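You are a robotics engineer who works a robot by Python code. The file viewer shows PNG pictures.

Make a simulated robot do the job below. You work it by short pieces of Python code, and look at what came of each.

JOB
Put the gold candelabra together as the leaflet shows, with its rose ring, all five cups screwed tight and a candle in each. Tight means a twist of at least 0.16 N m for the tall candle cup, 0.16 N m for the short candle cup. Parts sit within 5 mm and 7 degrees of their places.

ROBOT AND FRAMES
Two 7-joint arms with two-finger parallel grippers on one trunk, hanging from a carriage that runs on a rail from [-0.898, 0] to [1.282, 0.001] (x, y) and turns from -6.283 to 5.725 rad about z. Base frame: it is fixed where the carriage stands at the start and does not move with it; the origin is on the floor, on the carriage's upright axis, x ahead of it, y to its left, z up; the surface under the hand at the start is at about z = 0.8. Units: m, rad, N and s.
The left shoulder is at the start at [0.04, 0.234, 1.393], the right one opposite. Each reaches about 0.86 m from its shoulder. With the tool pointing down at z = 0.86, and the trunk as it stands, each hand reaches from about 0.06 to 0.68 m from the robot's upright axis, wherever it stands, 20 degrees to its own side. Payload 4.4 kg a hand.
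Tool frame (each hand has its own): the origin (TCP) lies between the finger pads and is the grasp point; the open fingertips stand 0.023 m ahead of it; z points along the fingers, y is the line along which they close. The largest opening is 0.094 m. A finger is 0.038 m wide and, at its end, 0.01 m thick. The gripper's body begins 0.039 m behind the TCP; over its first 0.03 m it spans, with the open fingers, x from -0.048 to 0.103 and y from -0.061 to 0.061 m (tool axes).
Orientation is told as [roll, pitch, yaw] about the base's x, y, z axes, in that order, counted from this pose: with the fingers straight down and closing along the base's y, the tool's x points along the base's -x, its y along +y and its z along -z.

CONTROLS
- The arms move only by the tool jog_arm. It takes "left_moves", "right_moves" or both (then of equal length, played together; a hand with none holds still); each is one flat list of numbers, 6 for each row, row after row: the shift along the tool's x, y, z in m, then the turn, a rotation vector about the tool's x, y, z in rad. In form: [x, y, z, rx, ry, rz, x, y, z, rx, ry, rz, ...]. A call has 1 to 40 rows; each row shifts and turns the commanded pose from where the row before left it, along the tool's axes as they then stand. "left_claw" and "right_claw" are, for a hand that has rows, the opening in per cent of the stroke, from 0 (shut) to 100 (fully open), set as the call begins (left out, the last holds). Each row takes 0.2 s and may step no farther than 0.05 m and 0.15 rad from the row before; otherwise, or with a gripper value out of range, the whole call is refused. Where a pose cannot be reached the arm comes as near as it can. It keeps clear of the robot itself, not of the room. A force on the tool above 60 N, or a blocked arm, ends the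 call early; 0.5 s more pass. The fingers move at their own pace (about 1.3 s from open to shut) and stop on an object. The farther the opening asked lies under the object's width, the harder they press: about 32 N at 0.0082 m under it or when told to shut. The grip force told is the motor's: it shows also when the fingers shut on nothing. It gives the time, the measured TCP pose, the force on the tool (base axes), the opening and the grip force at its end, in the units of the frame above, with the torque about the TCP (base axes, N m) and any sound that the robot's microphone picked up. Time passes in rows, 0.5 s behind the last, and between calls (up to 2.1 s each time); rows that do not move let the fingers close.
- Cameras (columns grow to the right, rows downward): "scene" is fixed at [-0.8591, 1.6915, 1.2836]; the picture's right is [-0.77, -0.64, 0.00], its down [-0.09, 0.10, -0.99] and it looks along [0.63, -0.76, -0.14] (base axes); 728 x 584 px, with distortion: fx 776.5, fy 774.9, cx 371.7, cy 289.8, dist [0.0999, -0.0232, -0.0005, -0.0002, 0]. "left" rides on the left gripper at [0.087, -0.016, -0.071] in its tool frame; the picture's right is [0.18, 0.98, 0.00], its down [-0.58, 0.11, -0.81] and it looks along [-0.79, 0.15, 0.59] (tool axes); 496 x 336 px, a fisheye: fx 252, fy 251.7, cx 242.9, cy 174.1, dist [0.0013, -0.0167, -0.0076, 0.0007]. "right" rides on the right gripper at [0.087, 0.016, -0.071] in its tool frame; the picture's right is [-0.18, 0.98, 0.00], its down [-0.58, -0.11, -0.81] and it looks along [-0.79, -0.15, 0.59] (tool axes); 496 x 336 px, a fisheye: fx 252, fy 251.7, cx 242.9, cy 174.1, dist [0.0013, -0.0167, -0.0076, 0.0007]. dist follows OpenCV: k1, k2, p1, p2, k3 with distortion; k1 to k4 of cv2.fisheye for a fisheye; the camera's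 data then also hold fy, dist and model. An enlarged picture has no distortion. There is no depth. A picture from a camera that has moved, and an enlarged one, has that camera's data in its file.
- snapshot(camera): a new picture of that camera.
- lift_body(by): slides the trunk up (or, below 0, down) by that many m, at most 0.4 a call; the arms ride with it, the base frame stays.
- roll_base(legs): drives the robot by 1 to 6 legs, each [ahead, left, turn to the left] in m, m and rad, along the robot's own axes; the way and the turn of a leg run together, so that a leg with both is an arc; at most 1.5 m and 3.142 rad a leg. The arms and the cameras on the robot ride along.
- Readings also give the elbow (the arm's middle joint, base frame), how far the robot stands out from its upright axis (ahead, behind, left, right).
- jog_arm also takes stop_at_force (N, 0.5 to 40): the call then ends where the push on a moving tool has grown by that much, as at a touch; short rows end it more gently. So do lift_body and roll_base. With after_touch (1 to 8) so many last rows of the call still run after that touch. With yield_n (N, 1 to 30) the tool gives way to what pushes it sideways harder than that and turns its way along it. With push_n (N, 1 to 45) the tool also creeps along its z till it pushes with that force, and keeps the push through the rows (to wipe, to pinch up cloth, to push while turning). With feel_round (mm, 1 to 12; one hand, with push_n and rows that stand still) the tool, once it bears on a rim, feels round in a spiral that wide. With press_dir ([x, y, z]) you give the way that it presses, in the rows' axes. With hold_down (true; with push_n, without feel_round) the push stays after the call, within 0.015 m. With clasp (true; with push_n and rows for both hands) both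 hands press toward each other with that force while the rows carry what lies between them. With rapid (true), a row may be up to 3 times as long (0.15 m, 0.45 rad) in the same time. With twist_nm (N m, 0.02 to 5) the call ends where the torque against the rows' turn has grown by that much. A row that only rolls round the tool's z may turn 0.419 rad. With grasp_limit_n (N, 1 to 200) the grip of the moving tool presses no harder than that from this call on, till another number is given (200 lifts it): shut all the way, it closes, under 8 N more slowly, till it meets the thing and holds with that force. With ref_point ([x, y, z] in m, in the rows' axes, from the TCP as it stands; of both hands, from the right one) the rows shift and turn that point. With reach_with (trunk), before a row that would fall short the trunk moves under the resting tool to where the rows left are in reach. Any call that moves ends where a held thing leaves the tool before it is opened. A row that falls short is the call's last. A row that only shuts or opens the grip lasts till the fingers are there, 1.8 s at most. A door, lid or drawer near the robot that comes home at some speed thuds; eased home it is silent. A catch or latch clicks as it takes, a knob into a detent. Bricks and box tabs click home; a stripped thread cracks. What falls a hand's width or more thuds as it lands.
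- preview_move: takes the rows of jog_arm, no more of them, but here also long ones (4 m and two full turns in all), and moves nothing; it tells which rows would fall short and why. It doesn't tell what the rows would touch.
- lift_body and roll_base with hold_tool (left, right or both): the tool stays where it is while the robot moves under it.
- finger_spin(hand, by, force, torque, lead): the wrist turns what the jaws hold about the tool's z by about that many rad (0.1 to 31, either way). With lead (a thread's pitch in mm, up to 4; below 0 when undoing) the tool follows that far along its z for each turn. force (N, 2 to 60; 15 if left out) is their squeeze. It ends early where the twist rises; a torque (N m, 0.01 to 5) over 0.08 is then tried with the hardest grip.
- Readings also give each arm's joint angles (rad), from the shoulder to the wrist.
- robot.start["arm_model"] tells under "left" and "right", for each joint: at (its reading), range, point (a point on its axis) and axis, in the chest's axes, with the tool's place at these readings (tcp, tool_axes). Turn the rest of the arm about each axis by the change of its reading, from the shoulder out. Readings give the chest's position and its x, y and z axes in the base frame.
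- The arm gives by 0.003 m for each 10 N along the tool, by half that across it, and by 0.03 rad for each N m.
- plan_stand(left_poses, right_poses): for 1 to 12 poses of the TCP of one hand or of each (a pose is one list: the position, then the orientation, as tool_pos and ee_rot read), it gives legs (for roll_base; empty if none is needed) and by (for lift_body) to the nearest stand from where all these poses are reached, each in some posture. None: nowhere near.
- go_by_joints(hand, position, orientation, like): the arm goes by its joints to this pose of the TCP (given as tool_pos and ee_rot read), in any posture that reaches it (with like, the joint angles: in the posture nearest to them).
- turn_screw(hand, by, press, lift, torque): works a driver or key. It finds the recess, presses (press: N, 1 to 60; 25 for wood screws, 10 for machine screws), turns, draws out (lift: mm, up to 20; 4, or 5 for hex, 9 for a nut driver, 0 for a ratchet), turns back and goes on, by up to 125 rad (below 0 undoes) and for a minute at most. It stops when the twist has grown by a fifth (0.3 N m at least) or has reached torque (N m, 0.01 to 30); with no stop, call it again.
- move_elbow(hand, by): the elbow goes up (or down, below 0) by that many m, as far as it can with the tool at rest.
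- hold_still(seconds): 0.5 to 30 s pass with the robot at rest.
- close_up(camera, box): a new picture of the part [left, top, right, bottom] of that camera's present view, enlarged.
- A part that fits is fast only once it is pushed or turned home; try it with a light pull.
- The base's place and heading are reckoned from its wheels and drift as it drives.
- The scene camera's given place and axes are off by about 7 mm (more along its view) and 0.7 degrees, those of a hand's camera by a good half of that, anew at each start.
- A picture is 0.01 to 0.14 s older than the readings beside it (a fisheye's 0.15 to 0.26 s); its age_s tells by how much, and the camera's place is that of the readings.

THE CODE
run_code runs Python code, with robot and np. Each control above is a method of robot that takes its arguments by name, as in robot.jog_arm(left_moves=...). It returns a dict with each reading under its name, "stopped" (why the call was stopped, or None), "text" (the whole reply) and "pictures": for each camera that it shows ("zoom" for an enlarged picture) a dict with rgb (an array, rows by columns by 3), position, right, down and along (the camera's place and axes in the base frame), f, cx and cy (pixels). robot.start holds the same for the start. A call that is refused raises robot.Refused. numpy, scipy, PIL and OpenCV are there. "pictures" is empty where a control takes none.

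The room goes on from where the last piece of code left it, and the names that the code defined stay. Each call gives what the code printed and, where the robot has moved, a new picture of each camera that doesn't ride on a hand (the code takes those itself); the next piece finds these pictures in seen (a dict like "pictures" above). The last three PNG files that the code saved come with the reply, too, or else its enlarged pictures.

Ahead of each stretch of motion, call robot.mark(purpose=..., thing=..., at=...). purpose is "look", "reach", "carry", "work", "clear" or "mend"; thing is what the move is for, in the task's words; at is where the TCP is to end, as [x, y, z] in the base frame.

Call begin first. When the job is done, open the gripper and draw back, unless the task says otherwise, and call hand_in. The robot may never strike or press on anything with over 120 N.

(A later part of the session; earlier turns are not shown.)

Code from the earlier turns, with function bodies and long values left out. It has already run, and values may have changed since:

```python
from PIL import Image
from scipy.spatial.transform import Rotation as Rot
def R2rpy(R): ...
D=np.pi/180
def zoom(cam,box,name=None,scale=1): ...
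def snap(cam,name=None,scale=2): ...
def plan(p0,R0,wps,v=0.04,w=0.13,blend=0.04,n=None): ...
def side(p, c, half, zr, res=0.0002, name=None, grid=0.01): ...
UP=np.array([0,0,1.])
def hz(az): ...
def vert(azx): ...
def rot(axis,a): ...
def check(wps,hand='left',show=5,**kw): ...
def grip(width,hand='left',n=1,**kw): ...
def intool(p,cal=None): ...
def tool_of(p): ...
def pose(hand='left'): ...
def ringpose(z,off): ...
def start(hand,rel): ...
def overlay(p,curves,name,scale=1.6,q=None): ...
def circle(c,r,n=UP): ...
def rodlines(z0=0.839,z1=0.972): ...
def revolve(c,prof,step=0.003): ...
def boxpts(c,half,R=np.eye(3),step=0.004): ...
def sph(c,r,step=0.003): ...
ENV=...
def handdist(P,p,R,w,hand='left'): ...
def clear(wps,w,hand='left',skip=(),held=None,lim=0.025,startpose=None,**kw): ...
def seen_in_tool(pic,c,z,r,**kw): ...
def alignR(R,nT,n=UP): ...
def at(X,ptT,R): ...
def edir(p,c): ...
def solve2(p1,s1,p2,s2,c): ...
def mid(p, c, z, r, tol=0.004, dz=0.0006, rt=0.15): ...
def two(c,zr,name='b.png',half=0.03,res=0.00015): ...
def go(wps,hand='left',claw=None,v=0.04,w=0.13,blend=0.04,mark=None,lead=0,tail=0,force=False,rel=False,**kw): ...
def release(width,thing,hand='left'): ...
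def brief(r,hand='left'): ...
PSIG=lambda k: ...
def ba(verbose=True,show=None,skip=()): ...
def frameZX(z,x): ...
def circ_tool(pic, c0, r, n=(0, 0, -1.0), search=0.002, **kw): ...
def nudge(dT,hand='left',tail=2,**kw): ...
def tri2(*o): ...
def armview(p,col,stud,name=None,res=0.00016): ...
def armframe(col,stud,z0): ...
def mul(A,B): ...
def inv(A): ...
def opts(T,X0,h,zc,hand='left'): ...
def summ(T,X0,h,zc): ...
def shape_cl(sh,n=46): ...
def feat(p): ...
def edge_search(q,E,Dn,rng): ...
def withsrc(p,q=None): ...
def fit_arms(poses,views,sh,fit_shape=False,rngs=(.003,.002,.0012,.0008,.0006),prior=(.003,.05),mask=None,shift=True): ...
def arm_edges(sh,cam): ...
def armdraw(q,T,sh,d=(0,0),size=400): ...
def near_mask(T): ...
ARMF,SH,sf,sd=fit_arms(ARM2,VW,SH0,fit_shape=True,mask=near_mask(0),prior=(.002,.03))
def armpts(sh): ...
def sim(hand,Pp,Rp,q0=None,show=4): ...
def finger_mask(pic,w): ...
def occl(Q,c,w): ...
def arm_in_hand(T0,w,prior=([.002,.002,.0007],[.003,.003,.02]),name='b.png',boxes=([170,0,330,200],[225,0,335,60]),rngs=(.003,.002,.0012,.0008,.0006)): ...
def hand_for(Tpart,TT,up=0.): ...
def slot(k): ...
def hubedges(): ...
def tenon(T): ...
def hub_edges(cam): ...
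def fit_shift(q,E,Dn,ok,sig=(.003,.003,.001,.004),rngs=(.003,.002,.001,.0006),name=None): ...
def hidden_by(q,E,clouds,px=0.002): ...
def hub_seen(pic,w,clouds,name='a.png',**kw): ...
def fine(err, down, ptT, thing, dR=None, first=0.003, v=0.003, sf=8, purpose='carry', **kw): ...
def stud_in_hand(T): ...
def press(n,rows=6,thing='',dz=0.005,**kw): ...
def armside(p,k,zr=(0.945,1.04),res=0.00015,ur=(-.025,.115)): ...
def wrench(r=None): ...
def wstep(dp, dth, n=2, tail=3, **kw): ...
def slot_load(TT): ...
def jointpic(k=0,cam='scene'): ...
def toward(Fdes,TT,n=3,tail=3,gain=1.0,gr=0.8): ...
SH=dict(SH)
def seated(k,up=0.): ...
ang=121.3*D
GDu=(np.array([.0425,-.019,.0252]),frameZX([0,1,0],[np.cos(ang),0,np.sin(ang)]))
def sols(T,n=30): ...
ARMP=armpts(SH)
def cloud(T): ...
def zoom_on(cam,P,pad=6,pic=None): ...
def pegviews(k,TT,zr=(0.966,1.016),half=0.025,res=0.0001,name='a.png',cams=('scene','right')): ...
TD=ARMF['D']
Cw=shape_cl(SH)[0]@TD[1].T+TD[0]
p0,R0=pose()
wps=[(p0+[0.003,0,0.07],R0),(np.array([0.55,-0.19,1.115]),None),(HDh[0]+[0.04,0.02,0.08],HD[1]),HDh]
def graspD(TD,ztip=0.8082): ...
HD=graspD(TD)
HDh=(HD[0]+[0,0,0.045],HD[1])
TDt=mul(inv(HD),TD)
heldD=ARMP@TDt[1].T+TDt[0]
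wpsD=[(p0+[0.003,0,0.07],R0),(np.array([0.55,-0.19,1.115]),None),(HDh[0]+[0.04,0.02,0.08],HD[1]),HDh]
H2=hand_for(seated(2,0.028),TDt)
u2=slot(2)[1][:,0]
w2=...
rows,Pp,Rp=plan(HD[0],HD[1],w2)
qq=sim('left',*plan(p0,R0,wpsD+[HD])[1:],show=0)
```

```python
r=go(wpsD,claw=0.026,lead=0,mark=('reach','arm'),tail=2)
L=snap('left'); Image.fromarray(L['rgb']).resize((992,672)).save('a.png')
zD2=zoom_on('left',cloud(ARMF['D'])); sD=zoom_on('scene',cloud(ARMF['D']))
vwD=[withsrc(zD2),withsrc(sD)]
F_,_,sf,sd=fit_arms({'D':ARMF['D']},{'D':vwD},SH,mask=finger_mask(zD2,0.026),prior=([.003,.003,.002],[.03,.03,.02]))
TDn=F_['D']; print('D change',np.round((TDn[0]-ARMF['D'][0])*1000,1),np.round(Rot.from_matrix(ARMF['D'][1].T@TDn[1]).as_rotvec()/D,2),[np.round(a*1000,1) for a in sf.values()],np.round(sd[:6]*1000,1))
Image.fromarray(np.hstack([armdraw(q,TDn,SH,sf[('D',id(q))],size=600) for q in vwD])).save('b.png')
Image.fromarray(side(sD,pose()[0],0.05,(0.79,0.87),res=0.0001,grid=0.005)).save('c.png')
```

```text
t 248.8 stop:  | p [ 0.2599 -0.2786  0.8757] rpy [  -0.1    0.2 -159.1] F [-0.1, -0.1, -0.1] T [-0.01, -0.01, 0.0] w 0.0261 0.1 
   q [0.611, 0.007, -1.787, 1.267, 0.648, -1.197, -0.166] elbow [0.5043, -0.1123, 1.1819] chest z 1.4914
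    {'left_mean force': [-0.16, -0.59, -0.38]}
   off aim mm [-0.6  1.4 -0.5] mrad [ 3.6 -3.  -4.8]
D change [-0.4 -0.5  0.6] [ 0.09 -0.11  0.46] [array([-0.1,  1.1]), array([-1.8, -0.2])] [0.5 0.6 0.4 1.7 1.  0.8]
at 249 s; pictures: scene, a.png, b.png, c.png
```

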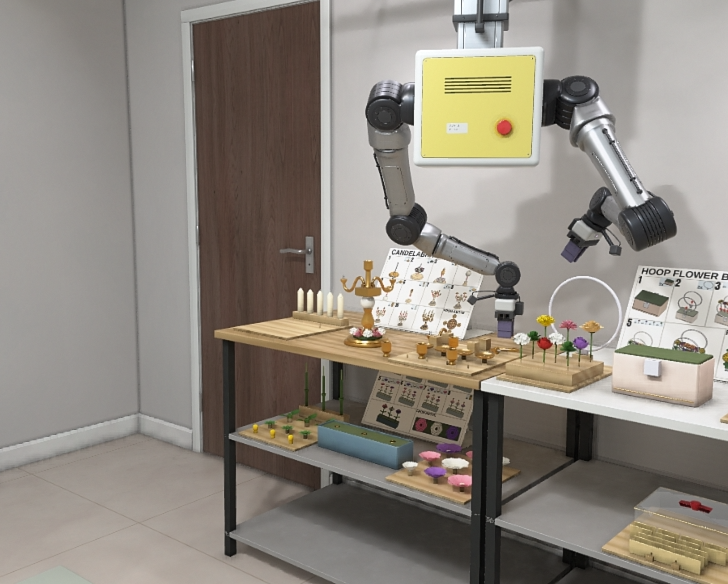

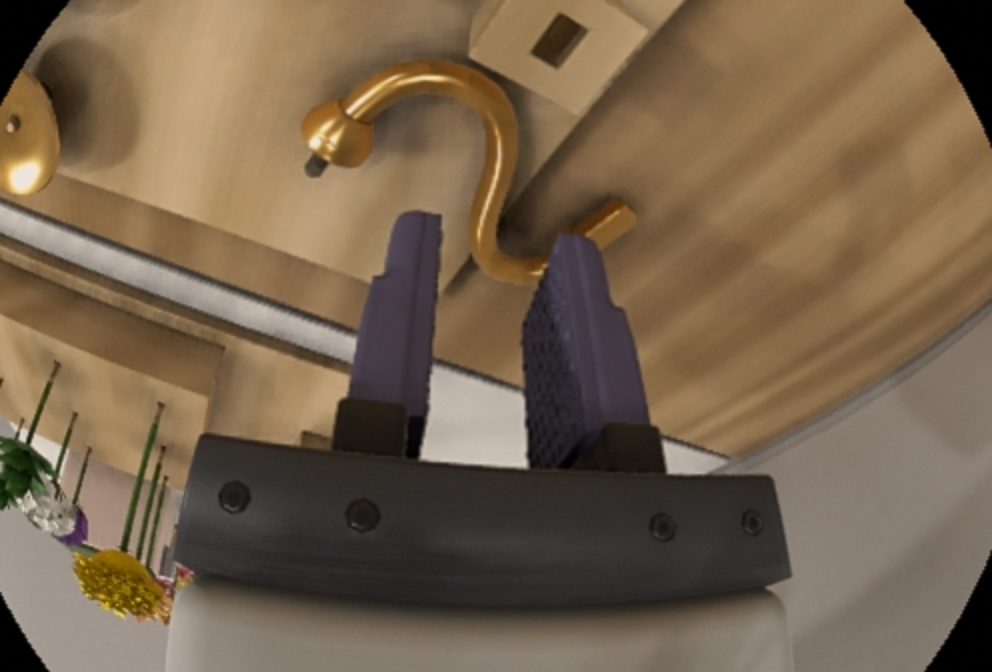

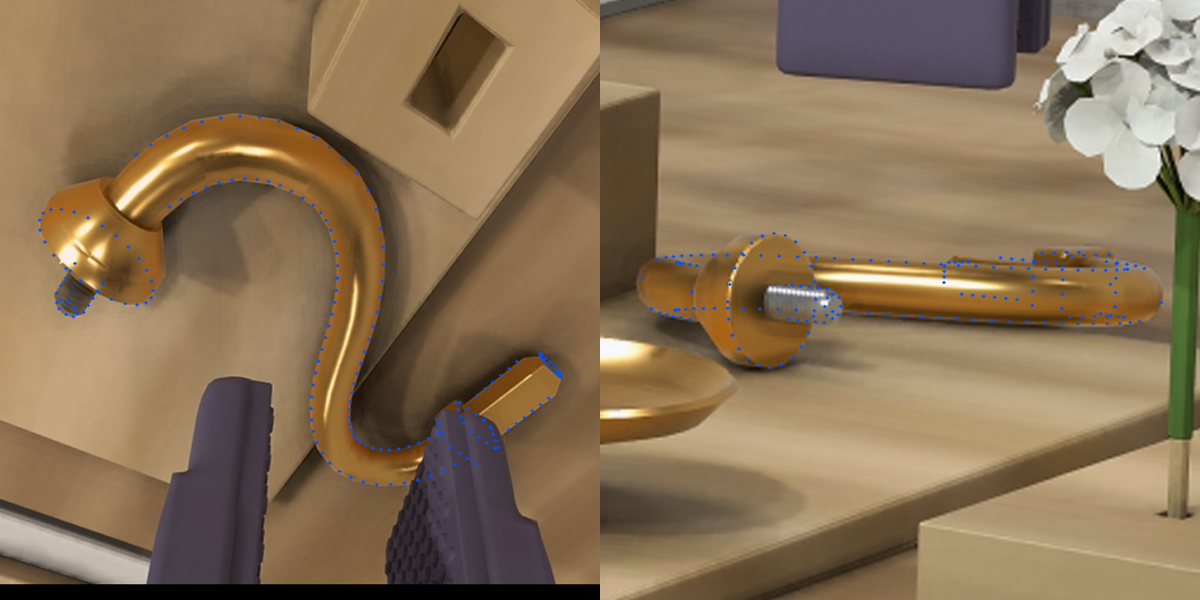

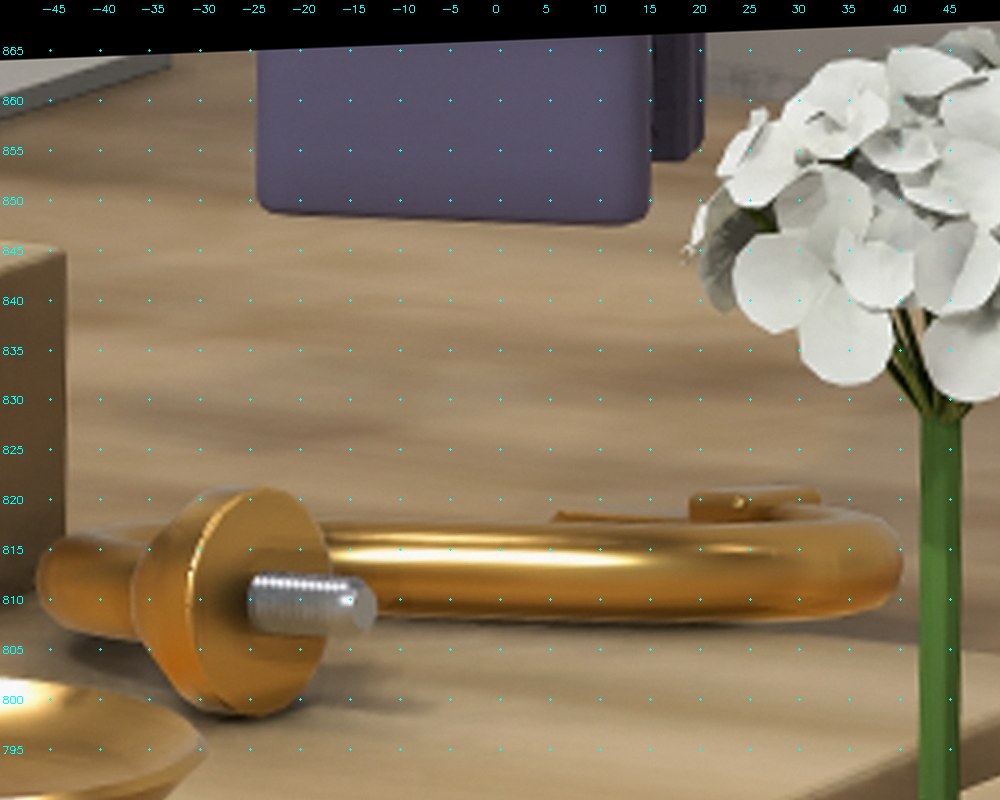

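```python
q=vwD[0]; d=sf[('D',id(q))]; sh_=d[0]*q['right']+d[1]*q['down']; a_=(TDn[0]+TDn[1]@[.04,0,.025])-q['position']; sh_=sh_-a_*sh_[2]/a_[2]
TDr=(TDn[0]+sh_,TDn[1]); HD=graspD(TDr); p0,R0=pose(); print(sh_,HD[0]-p0)
HD=(np.r_[HD[0][:2],p0[2]-0.0435],HD[1])
r=go([(HD[0]+[0,0,0.02],HD[1]),HD],v=0.005,rel=True,mark=('reach','arm'),stop_at_force=4,tail=1)
sD=zoom_on('scene',cloud(ARMF['D'])); Image.fromarray(side(sD,pose()[0],0.05,(0.79,0.85),res=0.0001,grid=0.005)).save('c.png')
L=snap('left'); Image.fromarray(L['rgb']).resize((992,672)).save('a.png')
```

```text
[-0.0011 -0.0006  0.    ] [-0.001  -0.0024 -0.0445]
t 251.4 stop:  | p [ 0.2607 -0.2801  0.8327] rpy [   0.    -0.3 -158.7] F [0.9, 0.5, -0.2] T [0.04, -0.01, 0.0] w 0.0261 0.0 
   q [0.557, -0.049, -1.787, 1.063, 0.641, -1.07, -0.234] elbow [0.4777, -0.1109, 1.1718] chest z 1.4914
   off aim mm [1.8 0.9 0.5] mrad [-2.   4.6  0.4]
at 251 s; pictures: scene, c.png, a.png
```

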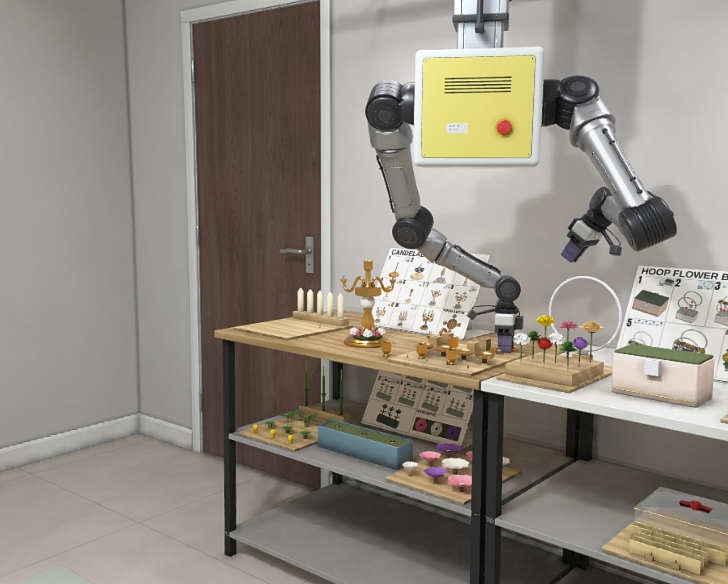

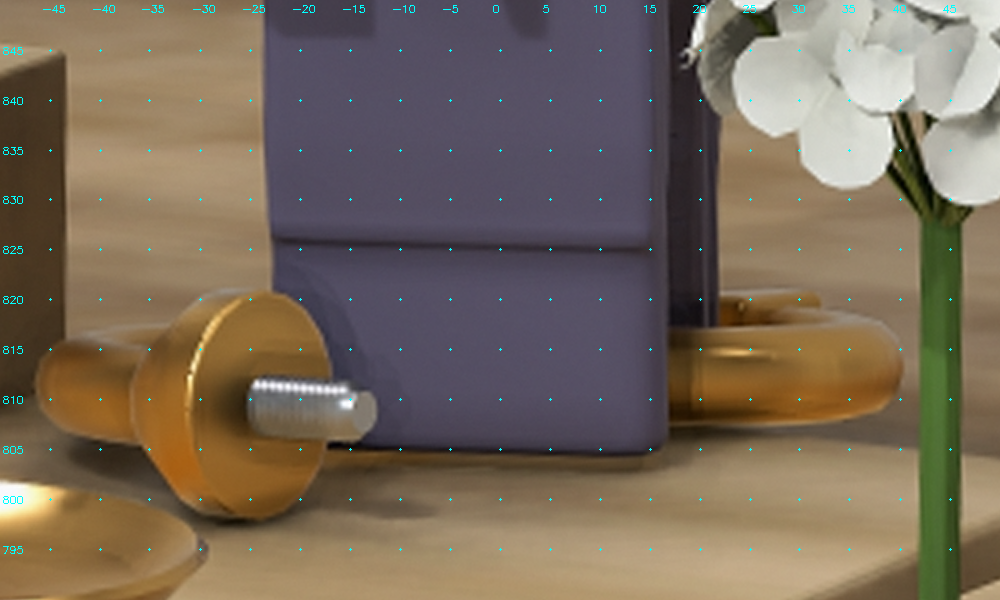

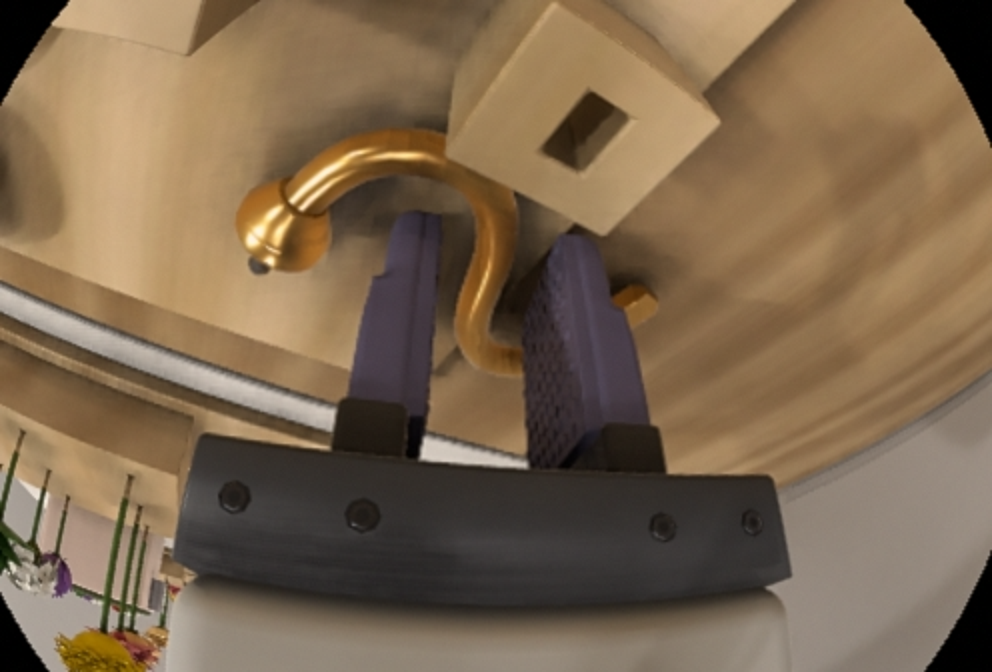

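```python
robot.mark(purpose='reach',thing='arm',at=[0.2607,-0.2801,0.831])
r=nudge([0,0,0.0015],tail=1,left_claw=0,grasp_limit_n=200)
if r['left_gripper_force']<25: r=grip(0.0)
Hn=pose(); TDt0=mul(inv(Hn),TDr); print(TDt0)
L=snap('left'); Image.fromarray(L['rgb']).resize((992,672)).save('a.png')
sD=zoom_on('scene',cloud(ARMF['D'])); Image.fromarray(side(sD,pose()[0],0.05,(0.79,0.85),res=0.0001,grid=0.005)).save('c.png')
```

```text
t 252.4 stop:  | p [ 0.2606 -0.2809  0.8321] rpy [   0.1   -0.4 -158.6] F [1.5, 0.2, 3.3] T [0.0, -0.01, -0.03] w 0.0098 32.2 
   q [0.555, -0.051, -1.787, 1.059, 0.641, -1.068, -0.236] elbow [0.4752, -0.1073, 1.1709] chest z 1.4914
(array([-0.0023,  0.0483,  0.0267]), array([[ 0.5228, -0.0117, -0.8524],
       [-0.8446, -0.143 , -0.516 ],
       [-0.1159,  0.9896, -0.0847]]))
at 252 s; pictures: scene, a.png, c.png
```

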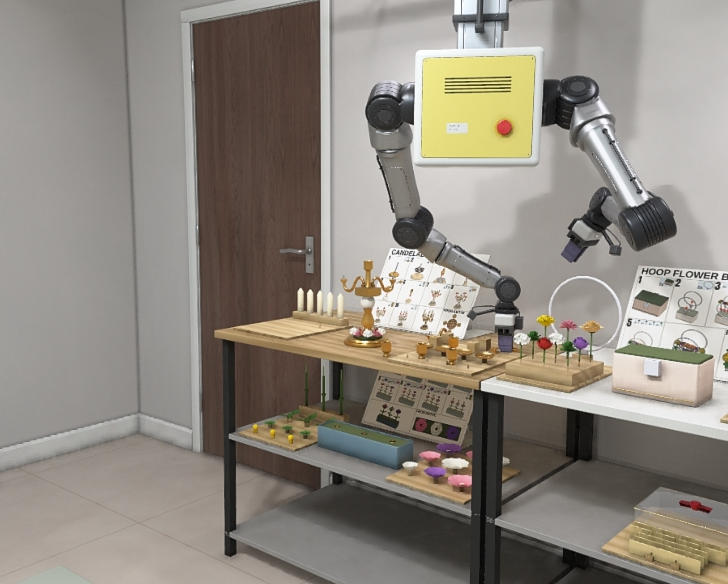

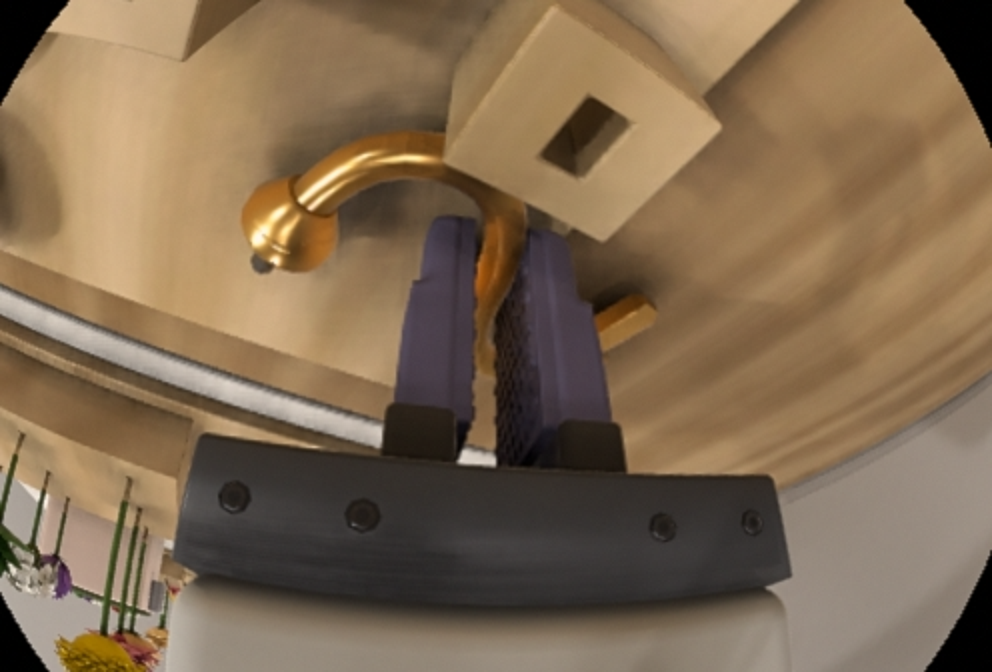

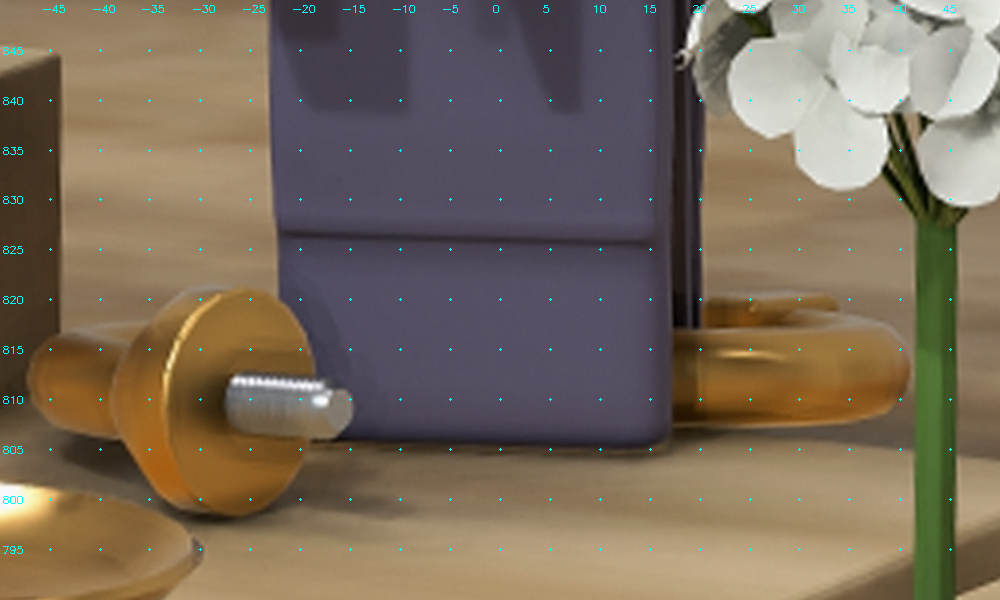

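```python
zD3=zoom('left',[110,50,340,200]); vwD=[withsrc(zD3),withsrc(sD)]
fm=finger_mask(zD3,0.0098); Hn=tool_of(zD3)
def mk(q,E):
    ok=fm(q,E)*~occl((E-Hn[0])@Hn[1],(q['position']-Hn[0])@Hn[1],0.0098)
    return ok*~hidden_by(q,E,[ENV['blk4']],px=0.003) if q['src'] is zD3 else ok
F_,_,sf,sd=fit_arms({'D':TDr},{'D':vwD},SH,mask=mk,prior=([.003,.003,.002],[.03,.04,.03]))
TDn=F_['D']; print('D change',np.round((TDn[0]-TDr[0])*1000,1),np.round(Rot.from_matrix(TDr[1].T@TDn[1]).as_rotvec()/D,2),[np.round(a*1000,1) for a in sf.values()],np.round(sd[:6]*1000,1))
Image.fromarray(np.hstack([armdraw(q,TDn,SH,sf[('D',id(q))],size=600) for q in vwD])).save('b.png')
q=vwD[0]; d=sf[('D',id(q))]; TDt=mul(inv(Hn),(TDn[0]+d[0]*q['right']+d[1]*q['down'],TDn[1])); print(TDt, TDt[0]+TDt[1]@[.0425,0,.0252])
```

```text
D change [-0.9 -1.1 -0.2] [-0.54  2.71 -0.3 ] [array([-0.2,  0.6]), array([-1.2, -0.2])] [0.5 0.6 0.4 2.  1.2 0.8]
(array([-0.0039,  0.0489,  0.0264]), array([[ 0.5625, -0.001 , -0.8268],
       [-0.8185, -0.1423, -0.5567],
       [-0.1171,  0.9898, -0.0809]])) [-0.0008  0.0001  0.0194]
at 252 s; pictures: b.png
```

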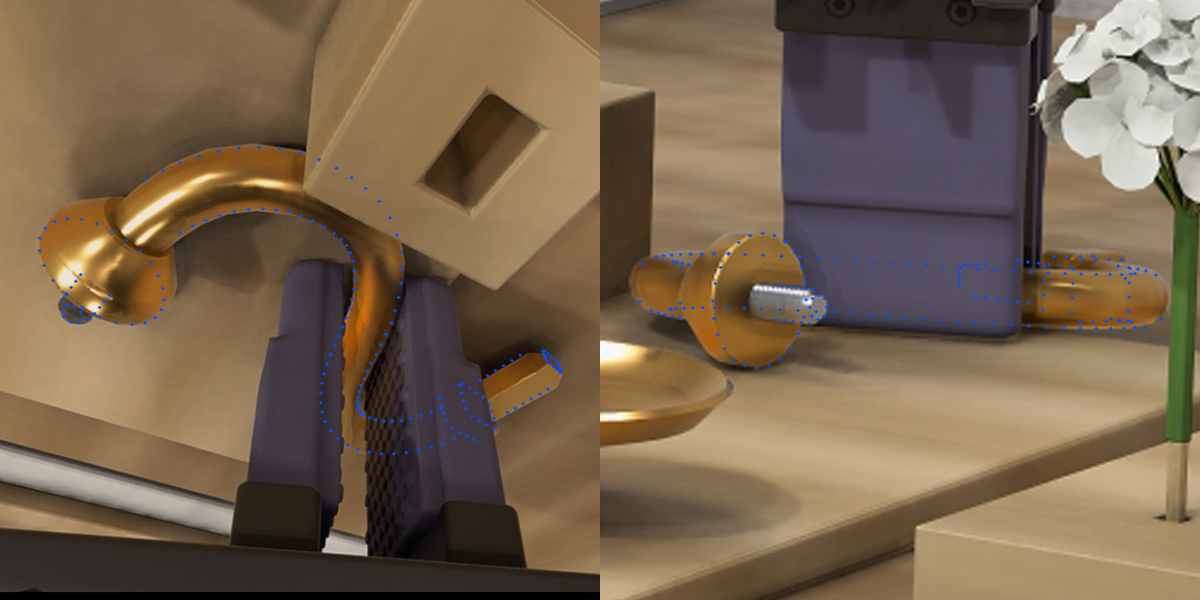

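```python
ENV.pop('armD'); heldD=ARMP@TDt[1].T+TDt[0]
H2=hand_for(seated(2,0.028),TDt); p0,R0=pose()
w2=[(p0+[-0.003,-0.001,0.075],R0),(np.array([0.42,-0.17,1.02]),None),(H2[0]+0.05*u2+[0,0,0.018],H2[1]),(H2[0]+0.005*u2+[0,0,0.003],H2[1])]
clear(w2,0.01,held=heldD); check(w2,show=0)
r=go(w2,v=0.036,w=0.12,mark=('carry','arm'),tail=2)
L=snap('left'); Image.fromarray(L['rgb']).resize((992,672)).save('c.png')
PV=pegviews(2,TDt)
Image.fromarray(np.hstack([PV[0]['rgb'][:496],np.rot90(PV[1]['rgb'],2)[:496]])).save('b.png')
```

```text
clear(mm) of 65: {'held/tall': (9.0, '', 64), 'held/hub': (9.1, '', 64), 'table': (9.9, '', 0), 'held/blk4': (11.2, '', 1), 'held/armC': (16.8, '', 64), 'held/rod': (18.5, '', 64)}
forearm clearance (0.088, 'tall', 5)
23 every row is in reach
t 257.7 stop:  | p [ 0.5999 -0.11    1.0119] rpy [-81.6 -53.8  -5.7] F [0.9, -0.5, -0.1] T [0.0, 0.01, 0.0] w 0.0098 31.5 
   q [-0.593, 0.567, -0.166, 1.758, -0.106, 0.471, 1.072] elbow [0.518, 0.3135, 1.2074] chest z 1.4912
    {'left_mean force': [0.04, 0.01, -0.98]}
   off aim mm [ 0.5  0.5 -0.7] mrad [ 1.5 -5.   0.7]
scene right is [-0.771 -0.637  0.   ]
right right is [ 0.236 -0.972  0.   ]
peg by model rel. slot mm [-4.4  1.  30.5] [-0.11  0.28  0.04]
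at 258 s; pictures: scene, c.png, a.png, b.png
```

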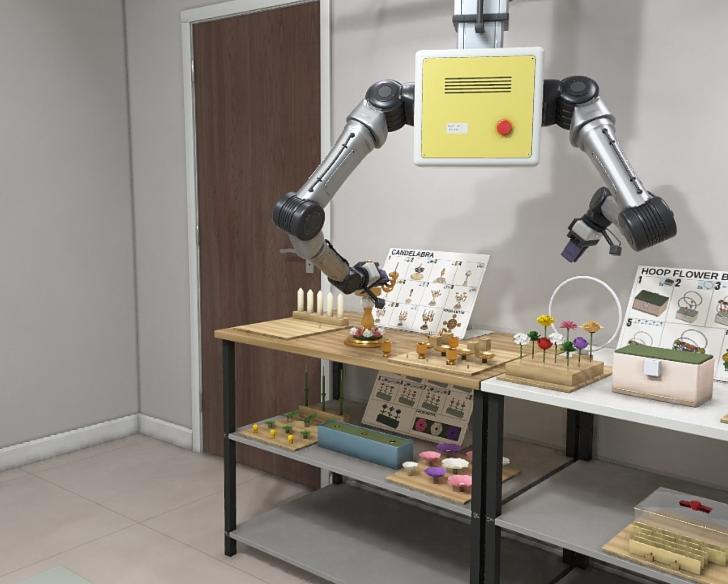

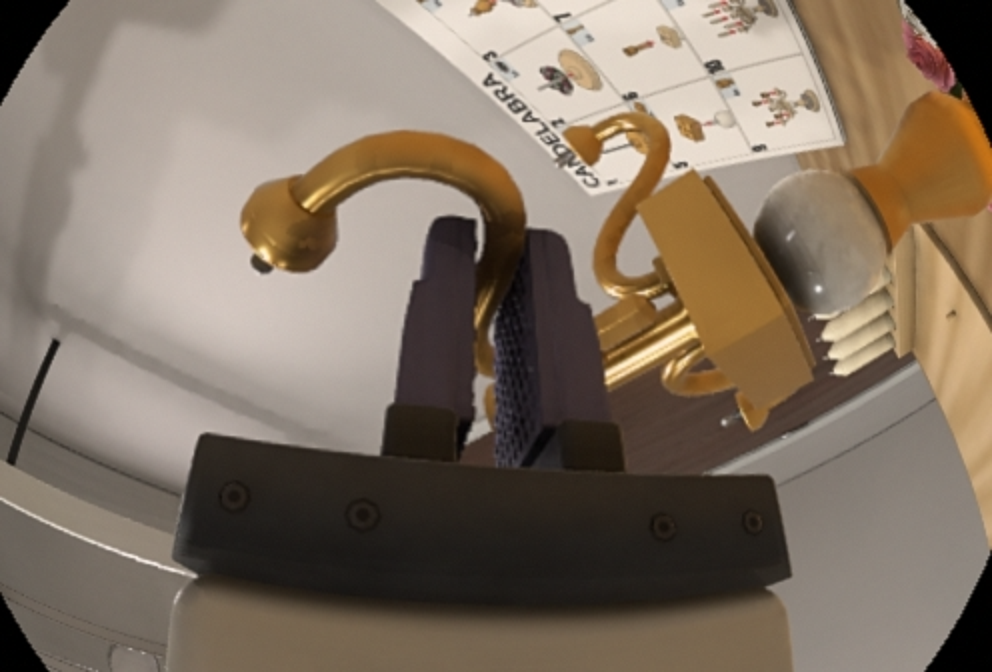

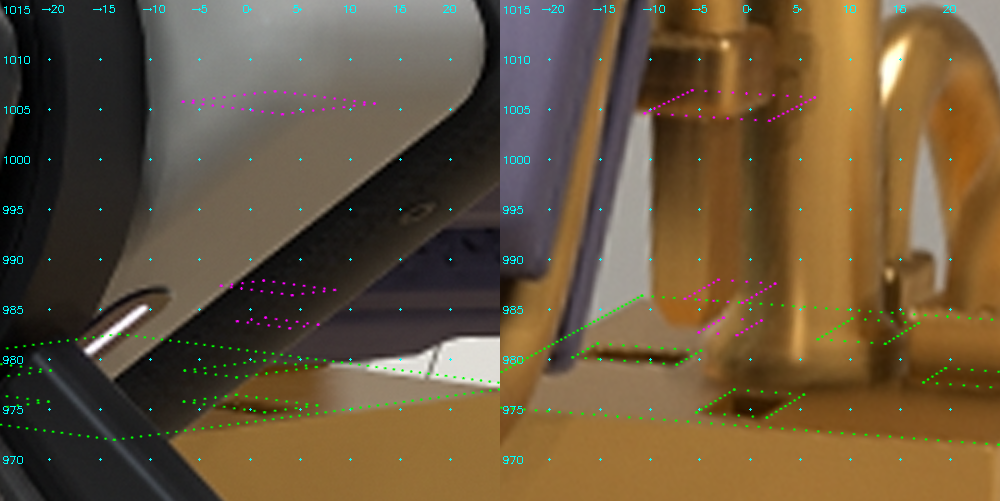

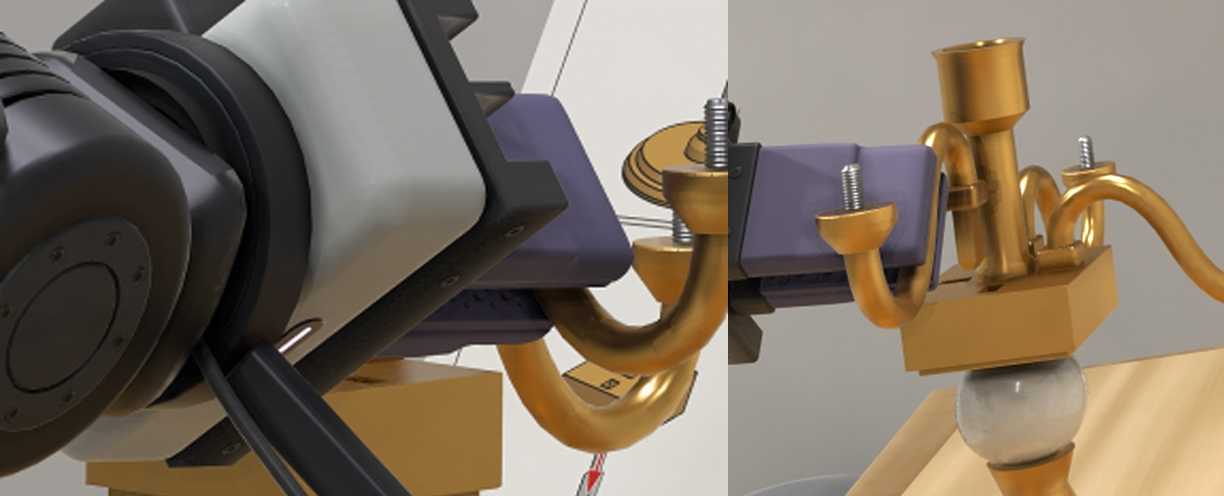

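```python
zH=zoom('left',[285,70,420,215]); zA=zoom('left',[110,50,345,200])
Hn=tool_of(zH); Tw=mul(Hn,TDt)
x=hub_seen(zH,0.0098,[cloud(Tw)],name='a.png')
zR=zoom_on('right',cloud(Tw)); zS=zoom_on('scene',cloud(Tw))
vw_=[withsrc(zA),withsrc(zR),withsrc(zS)]
def mk(q,E): return ~occl((E-Hn[0])@Hn[1],(q['position']-Hn[0])@Hn[1],0.0098)*1.0*(np.linalg.norm(E-Hn[0],axis=1)<1)
F_,_,sf,sd=fit_arms({'D':Tw},{'D':vw_},SH,mask=mk,prior=([.003,.003,.003],[.02,.02,.02]),rngs=(.004,.003,.002,.0012,.0008,.0006))
Tn=F_['D']; print('D change',np.round((Tn[0]-Tw[0])*1000,1),np.round(Rot.from_matrix(Tw[1].T@Tn[1]).as_rotvec()/D,2),[np.round(a*1000,1) for a in sf.values()],np.round(sd[:6]*1000,1))
Image.fromarray(np.hstack([armdraw(q,Tn,SH,sf[('D',id(q))],size=500) for q in vw_])).save('b.png')
```

```text
hub seen shifted by [ 0.25 -1.99 -1.1  -0.77] +- [0.21 0.16 0.03 2.91] 114
D change [0.4 1.6 0.6] [-0.09  0.01  0.42] [array([ 0.1, -1.1]), array([ 1.7, -0.2]), array([-0.2,  0.3])] [0.4 0.3 0.4 1.7 0.8 0.8]
at 258 s; pictures: a.png, b.png
```

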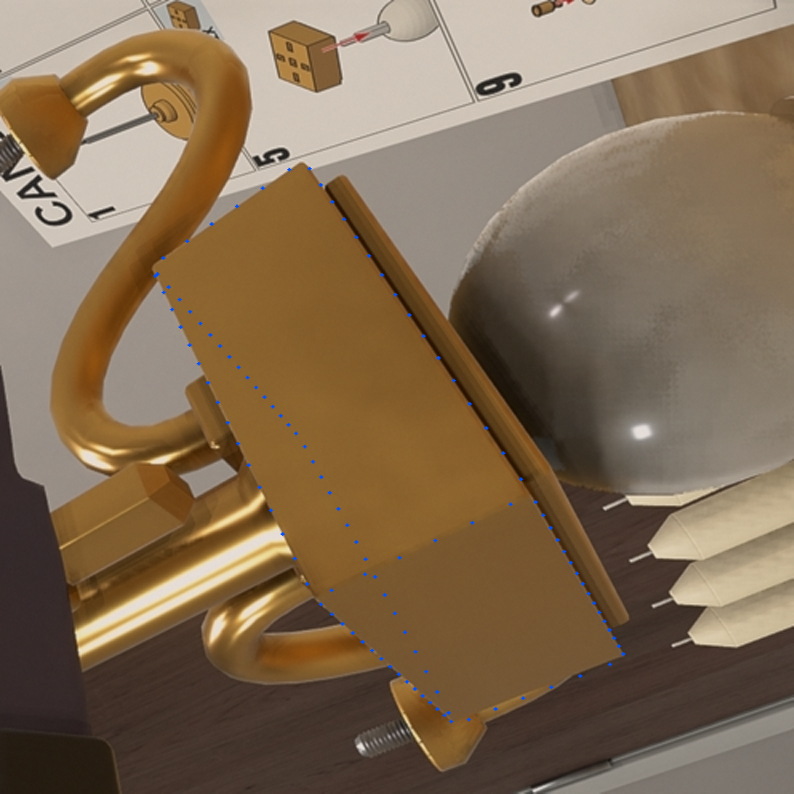

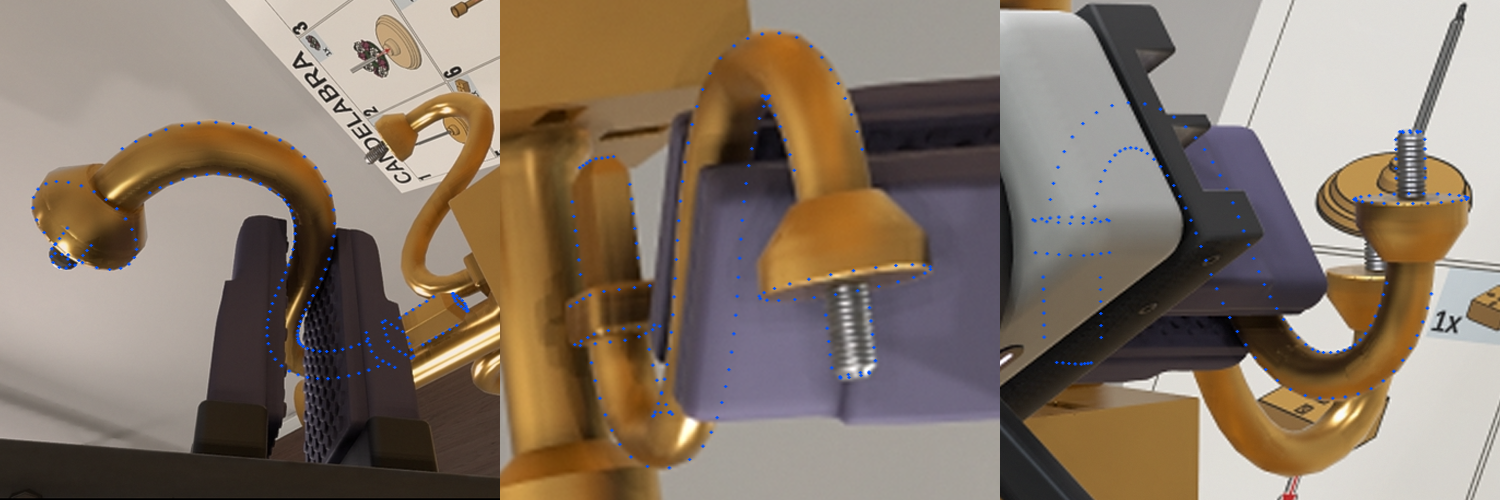

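```python
p,R=start('left',True); dR=rot(UP,-0.4*D); Rn=dR@R; pm,Rm=pose(); b=pm+Rm@TDt[0]-np.array([-0.00535,0.00456,0.0045])
r=go([(b-dR@Rm@TDt[0],Rn)],v=0.004,rel=True,mark=('carry','arm'),tail=2)
PV=pegviews(2,TDt,cams=('right',))
zH=zoom('left',[285,70,420,215]); Hn=tool_of(zH); Tw=mul(Hn,TDt); x=hub_seen(zH,0.0098,[cloud(Tw)],name='b.png')
```

```text
t 259.1 stop:  | p [ 0.6053 -0.1144  1.0087] rpy [-81.8 -53.6  -5.7] F [-0.2, 0.7, -0.9] T [-0.01, -0.02, -0.03] w 0.0098 31.4 
   q [-0.565, 0.574, -0.178, 1.726, -0.103, 0.485, 1.082] elbow [0.5248, 0.3047, 1.2073] chest z 1.4912
    {'left_mean force': [-0.12, -0.1, -0.83]}
   off aim mm [-0.1 -0.1  1.3] mrad [-1.7  0.6  2.4]
right right is [ 0.236 -0.972  0.   ]
peg by model rel. slot mm [ 0.8 -3.7 27.2] [ 0.06  0.07 -0.25]
hub seen shifted by [-0.69 -0.95  0.84  0.84] +- [0.21 0.15 0.04 2.73] 114
at 259 s; pictures: scene, a.png, b.png
```

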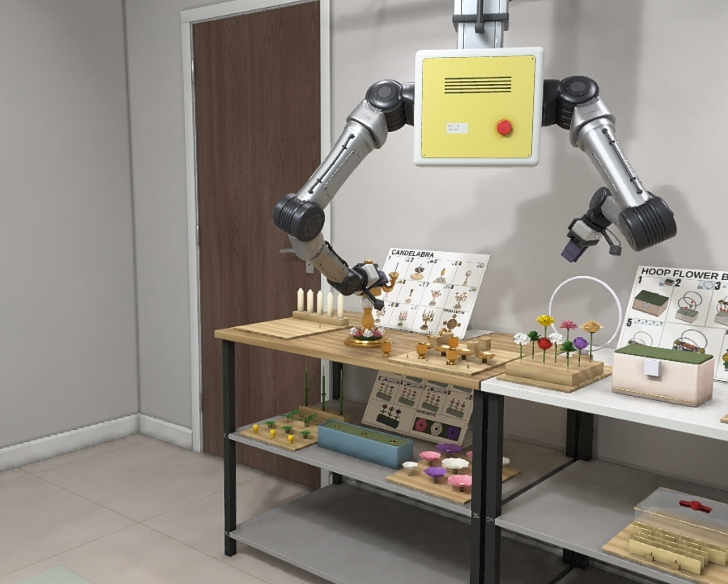

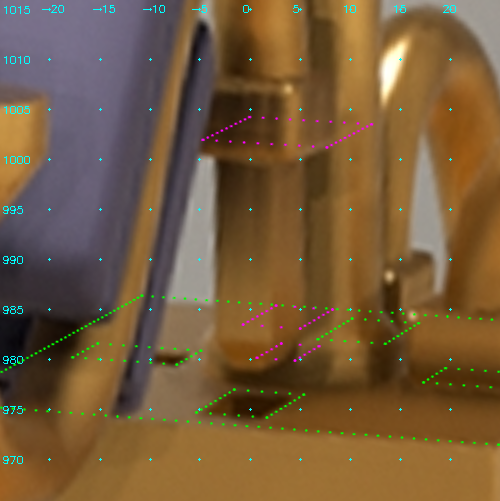

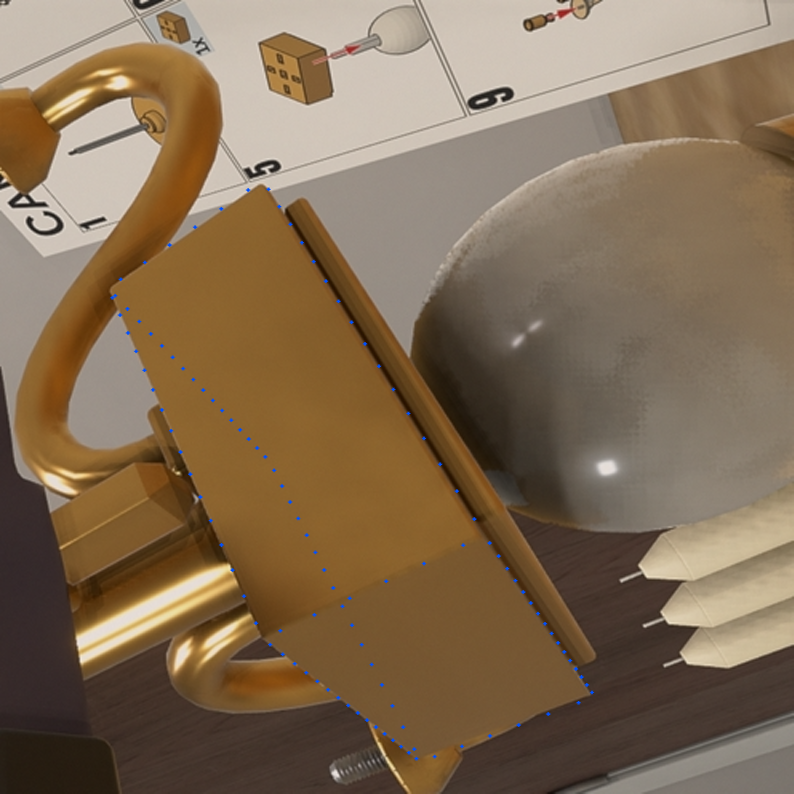

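```python
r=fine(np.array([0.0003,-0.0007]),0.029,TDt[0],'arm',first=0.0015,v=0.004,sf=9,tail=1)
PV=pegviews(2,TDt,cams=('right',))
L=snap('left'); Image.fromarray(L['rgb']).resize((992,672)).save('c.png')
```

```text
t 262.0 stop: stopped in row 11 (left hand): the force on the tool changed by as much as was asked; the commanded pose now lies on the row's line, as far along as the tool got | p [ 0.6045 -0.1134  0.9819] rpy [-82.6 -54.7  -5.3] F [-0.7, 0.2, 0.5] T [0.01, -0.07, 0.04] w 0.0098 32.2 
   q [-0.524, 0.538, -0.201, 1.618, -0.117, 0.56, 1.049] elbow [0.5201, 0.2927, 1.1932] chest z 1.4911
   off aim mm [-0.5  0.3  2.2] mrad [-10.7 -17.8  -1.5]
right right is [ 0.236 -0.972  0.   ]
peg by model rel. slot mm [ 0.4 -3.   1.4] [ 0.51  1.16 -0.42]
at 262 s; pictures: scene, a.png, c.png
```

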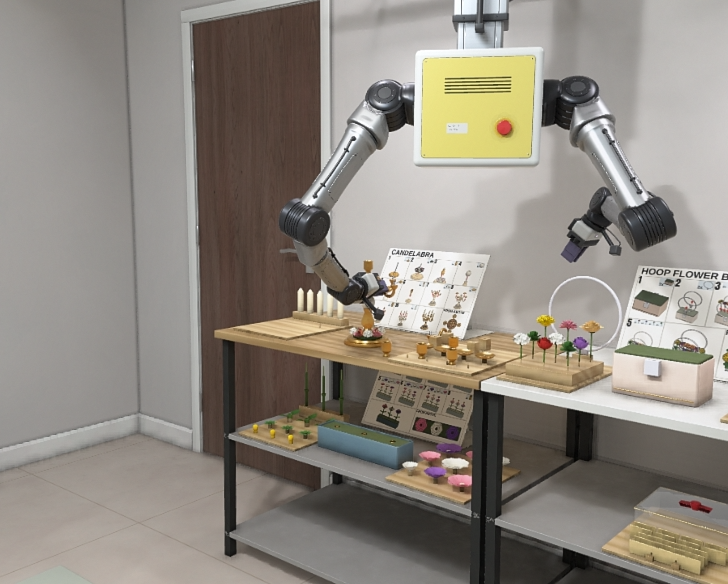

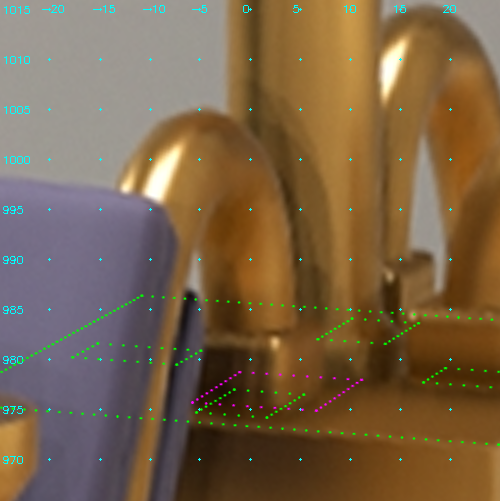

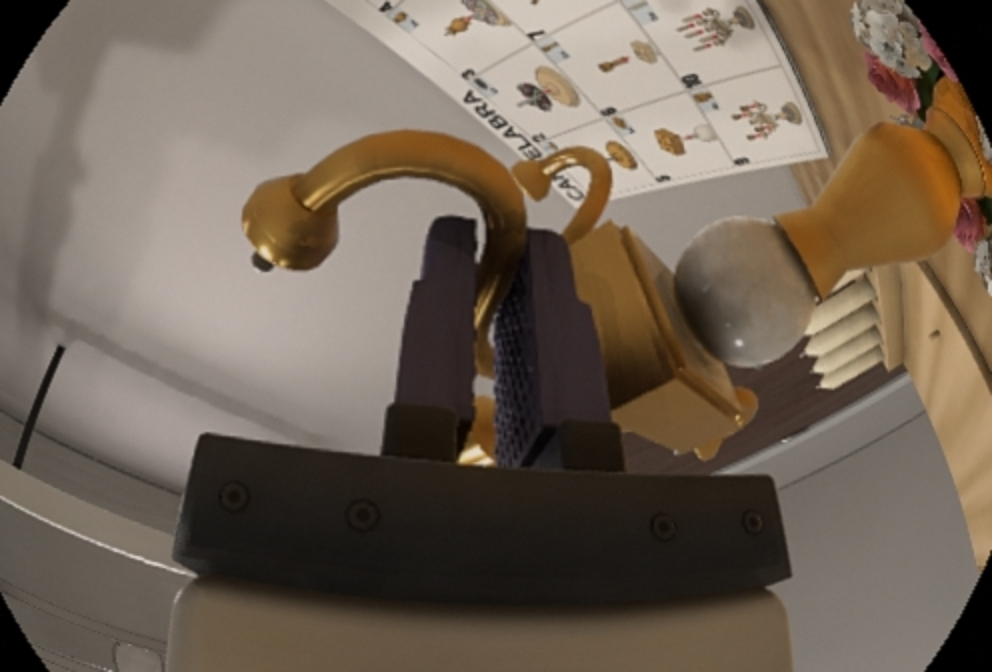

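```python
ENV['armD']=cloud(seated(2))
TB=ARMF['B']; azB=np.arctan2(TB[1][1,0],TB[1][0,0]); HB=(np.r_[(TB[0]+TB[1]@[.030,0,.05])[:2],0.8435+0.023],vert(azB)); HBh=(HB[0]+[0,0,0.035],HB[1])
p0,R0=pose()
wB=[(p0-0.045*R0[:,2],R0),(np.array([0.53,-0.07,1.03]),None),(np.array([0.48,-0.20,1.0]),None),(HBh[0]+[0,0.005,0.04],HB[1]),HBh]
check(wB,show=3); clear(wB,0.018,lim=0.04); clear([HB],0.022,startpose=HBh)
for k in ('blk1','blk2'): print(k,ENV[k].min(0),ENV[k].max(0))
```

```text
0 [ 0.6045 -0.1134  0.9819] [-0.53  0.54 -0.2   1.62 -0.12  0.56  1.05] 0.0 elbow [0.518 0.292 1.195]
3 [ 0.5849 -0.0689  0.9968] [-0.69  0.6  -0.16  1.77 -0.13  0.47  1.03] 0.0 elbow [0.52  0.336 1.231]
6 [ 0.5302 -0.0832  1.0237] [-0.69  0.81 -0.36  2.1  -0.19 -0.11  1.05] 0.0 elbow [0.581 0.339 1.266]
9 [ 0.5016 -0.1438  1.013 ] [-0.18  0.89 -0.83  2.16  0.08 -0.7   0.93] 0.0 elbow [0.653 0.239 1.238]
12 [ 0.4811 -0.2066  0.9896] [ 0.17  0.69 -1.02  2.02  0.38 -1.17  0.72] 0.0 elbow [0.648 0.131 1.193]
15 [ 0.4765 -0.2557  0.9386] [ 0.38  0.47 -1.13  1.66  0.54 -1.43  0.54] 0.0 elbow [0.618 0.03  1.173]
17 [ 0.4763 -0.2629  0.9015] [ 0.37  0.42 -1.14  1.52  0.53 -1.33  0.5 ] 0.0 elbow [0.603 0.021 1.166]
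forearm clearance (0.058, 'armD', 17)
17 every row is in reach
clear(mm) of 50: {'armD': (3.2, 'f+', 0), 'hub': (9.5, 'f+', 0), 'tall': (26.2, 'f+', 0), 'armB': (27.4, 'f+', 49), 'armC': (30.1, 'f+', 0), 'rod': (33.6, 'f+', 0), 'blk2': (36.2, 'f-', 49), 'ball': (38.4, 'f+', 0)}
clear(mm) of 8: {'blk2': (1.2, 'f-', 7), 'armB': (6.5, 'f-', 7)}
blk1 [ 0.4336 -0.2044  0.8084] [ 0.4616 -0.1764  0.8424]
blk2 [ 0.4355 -0.27    0.8083] [ 0.4635 -0.242   0.8423]
at 262 s; pictures: scene
```

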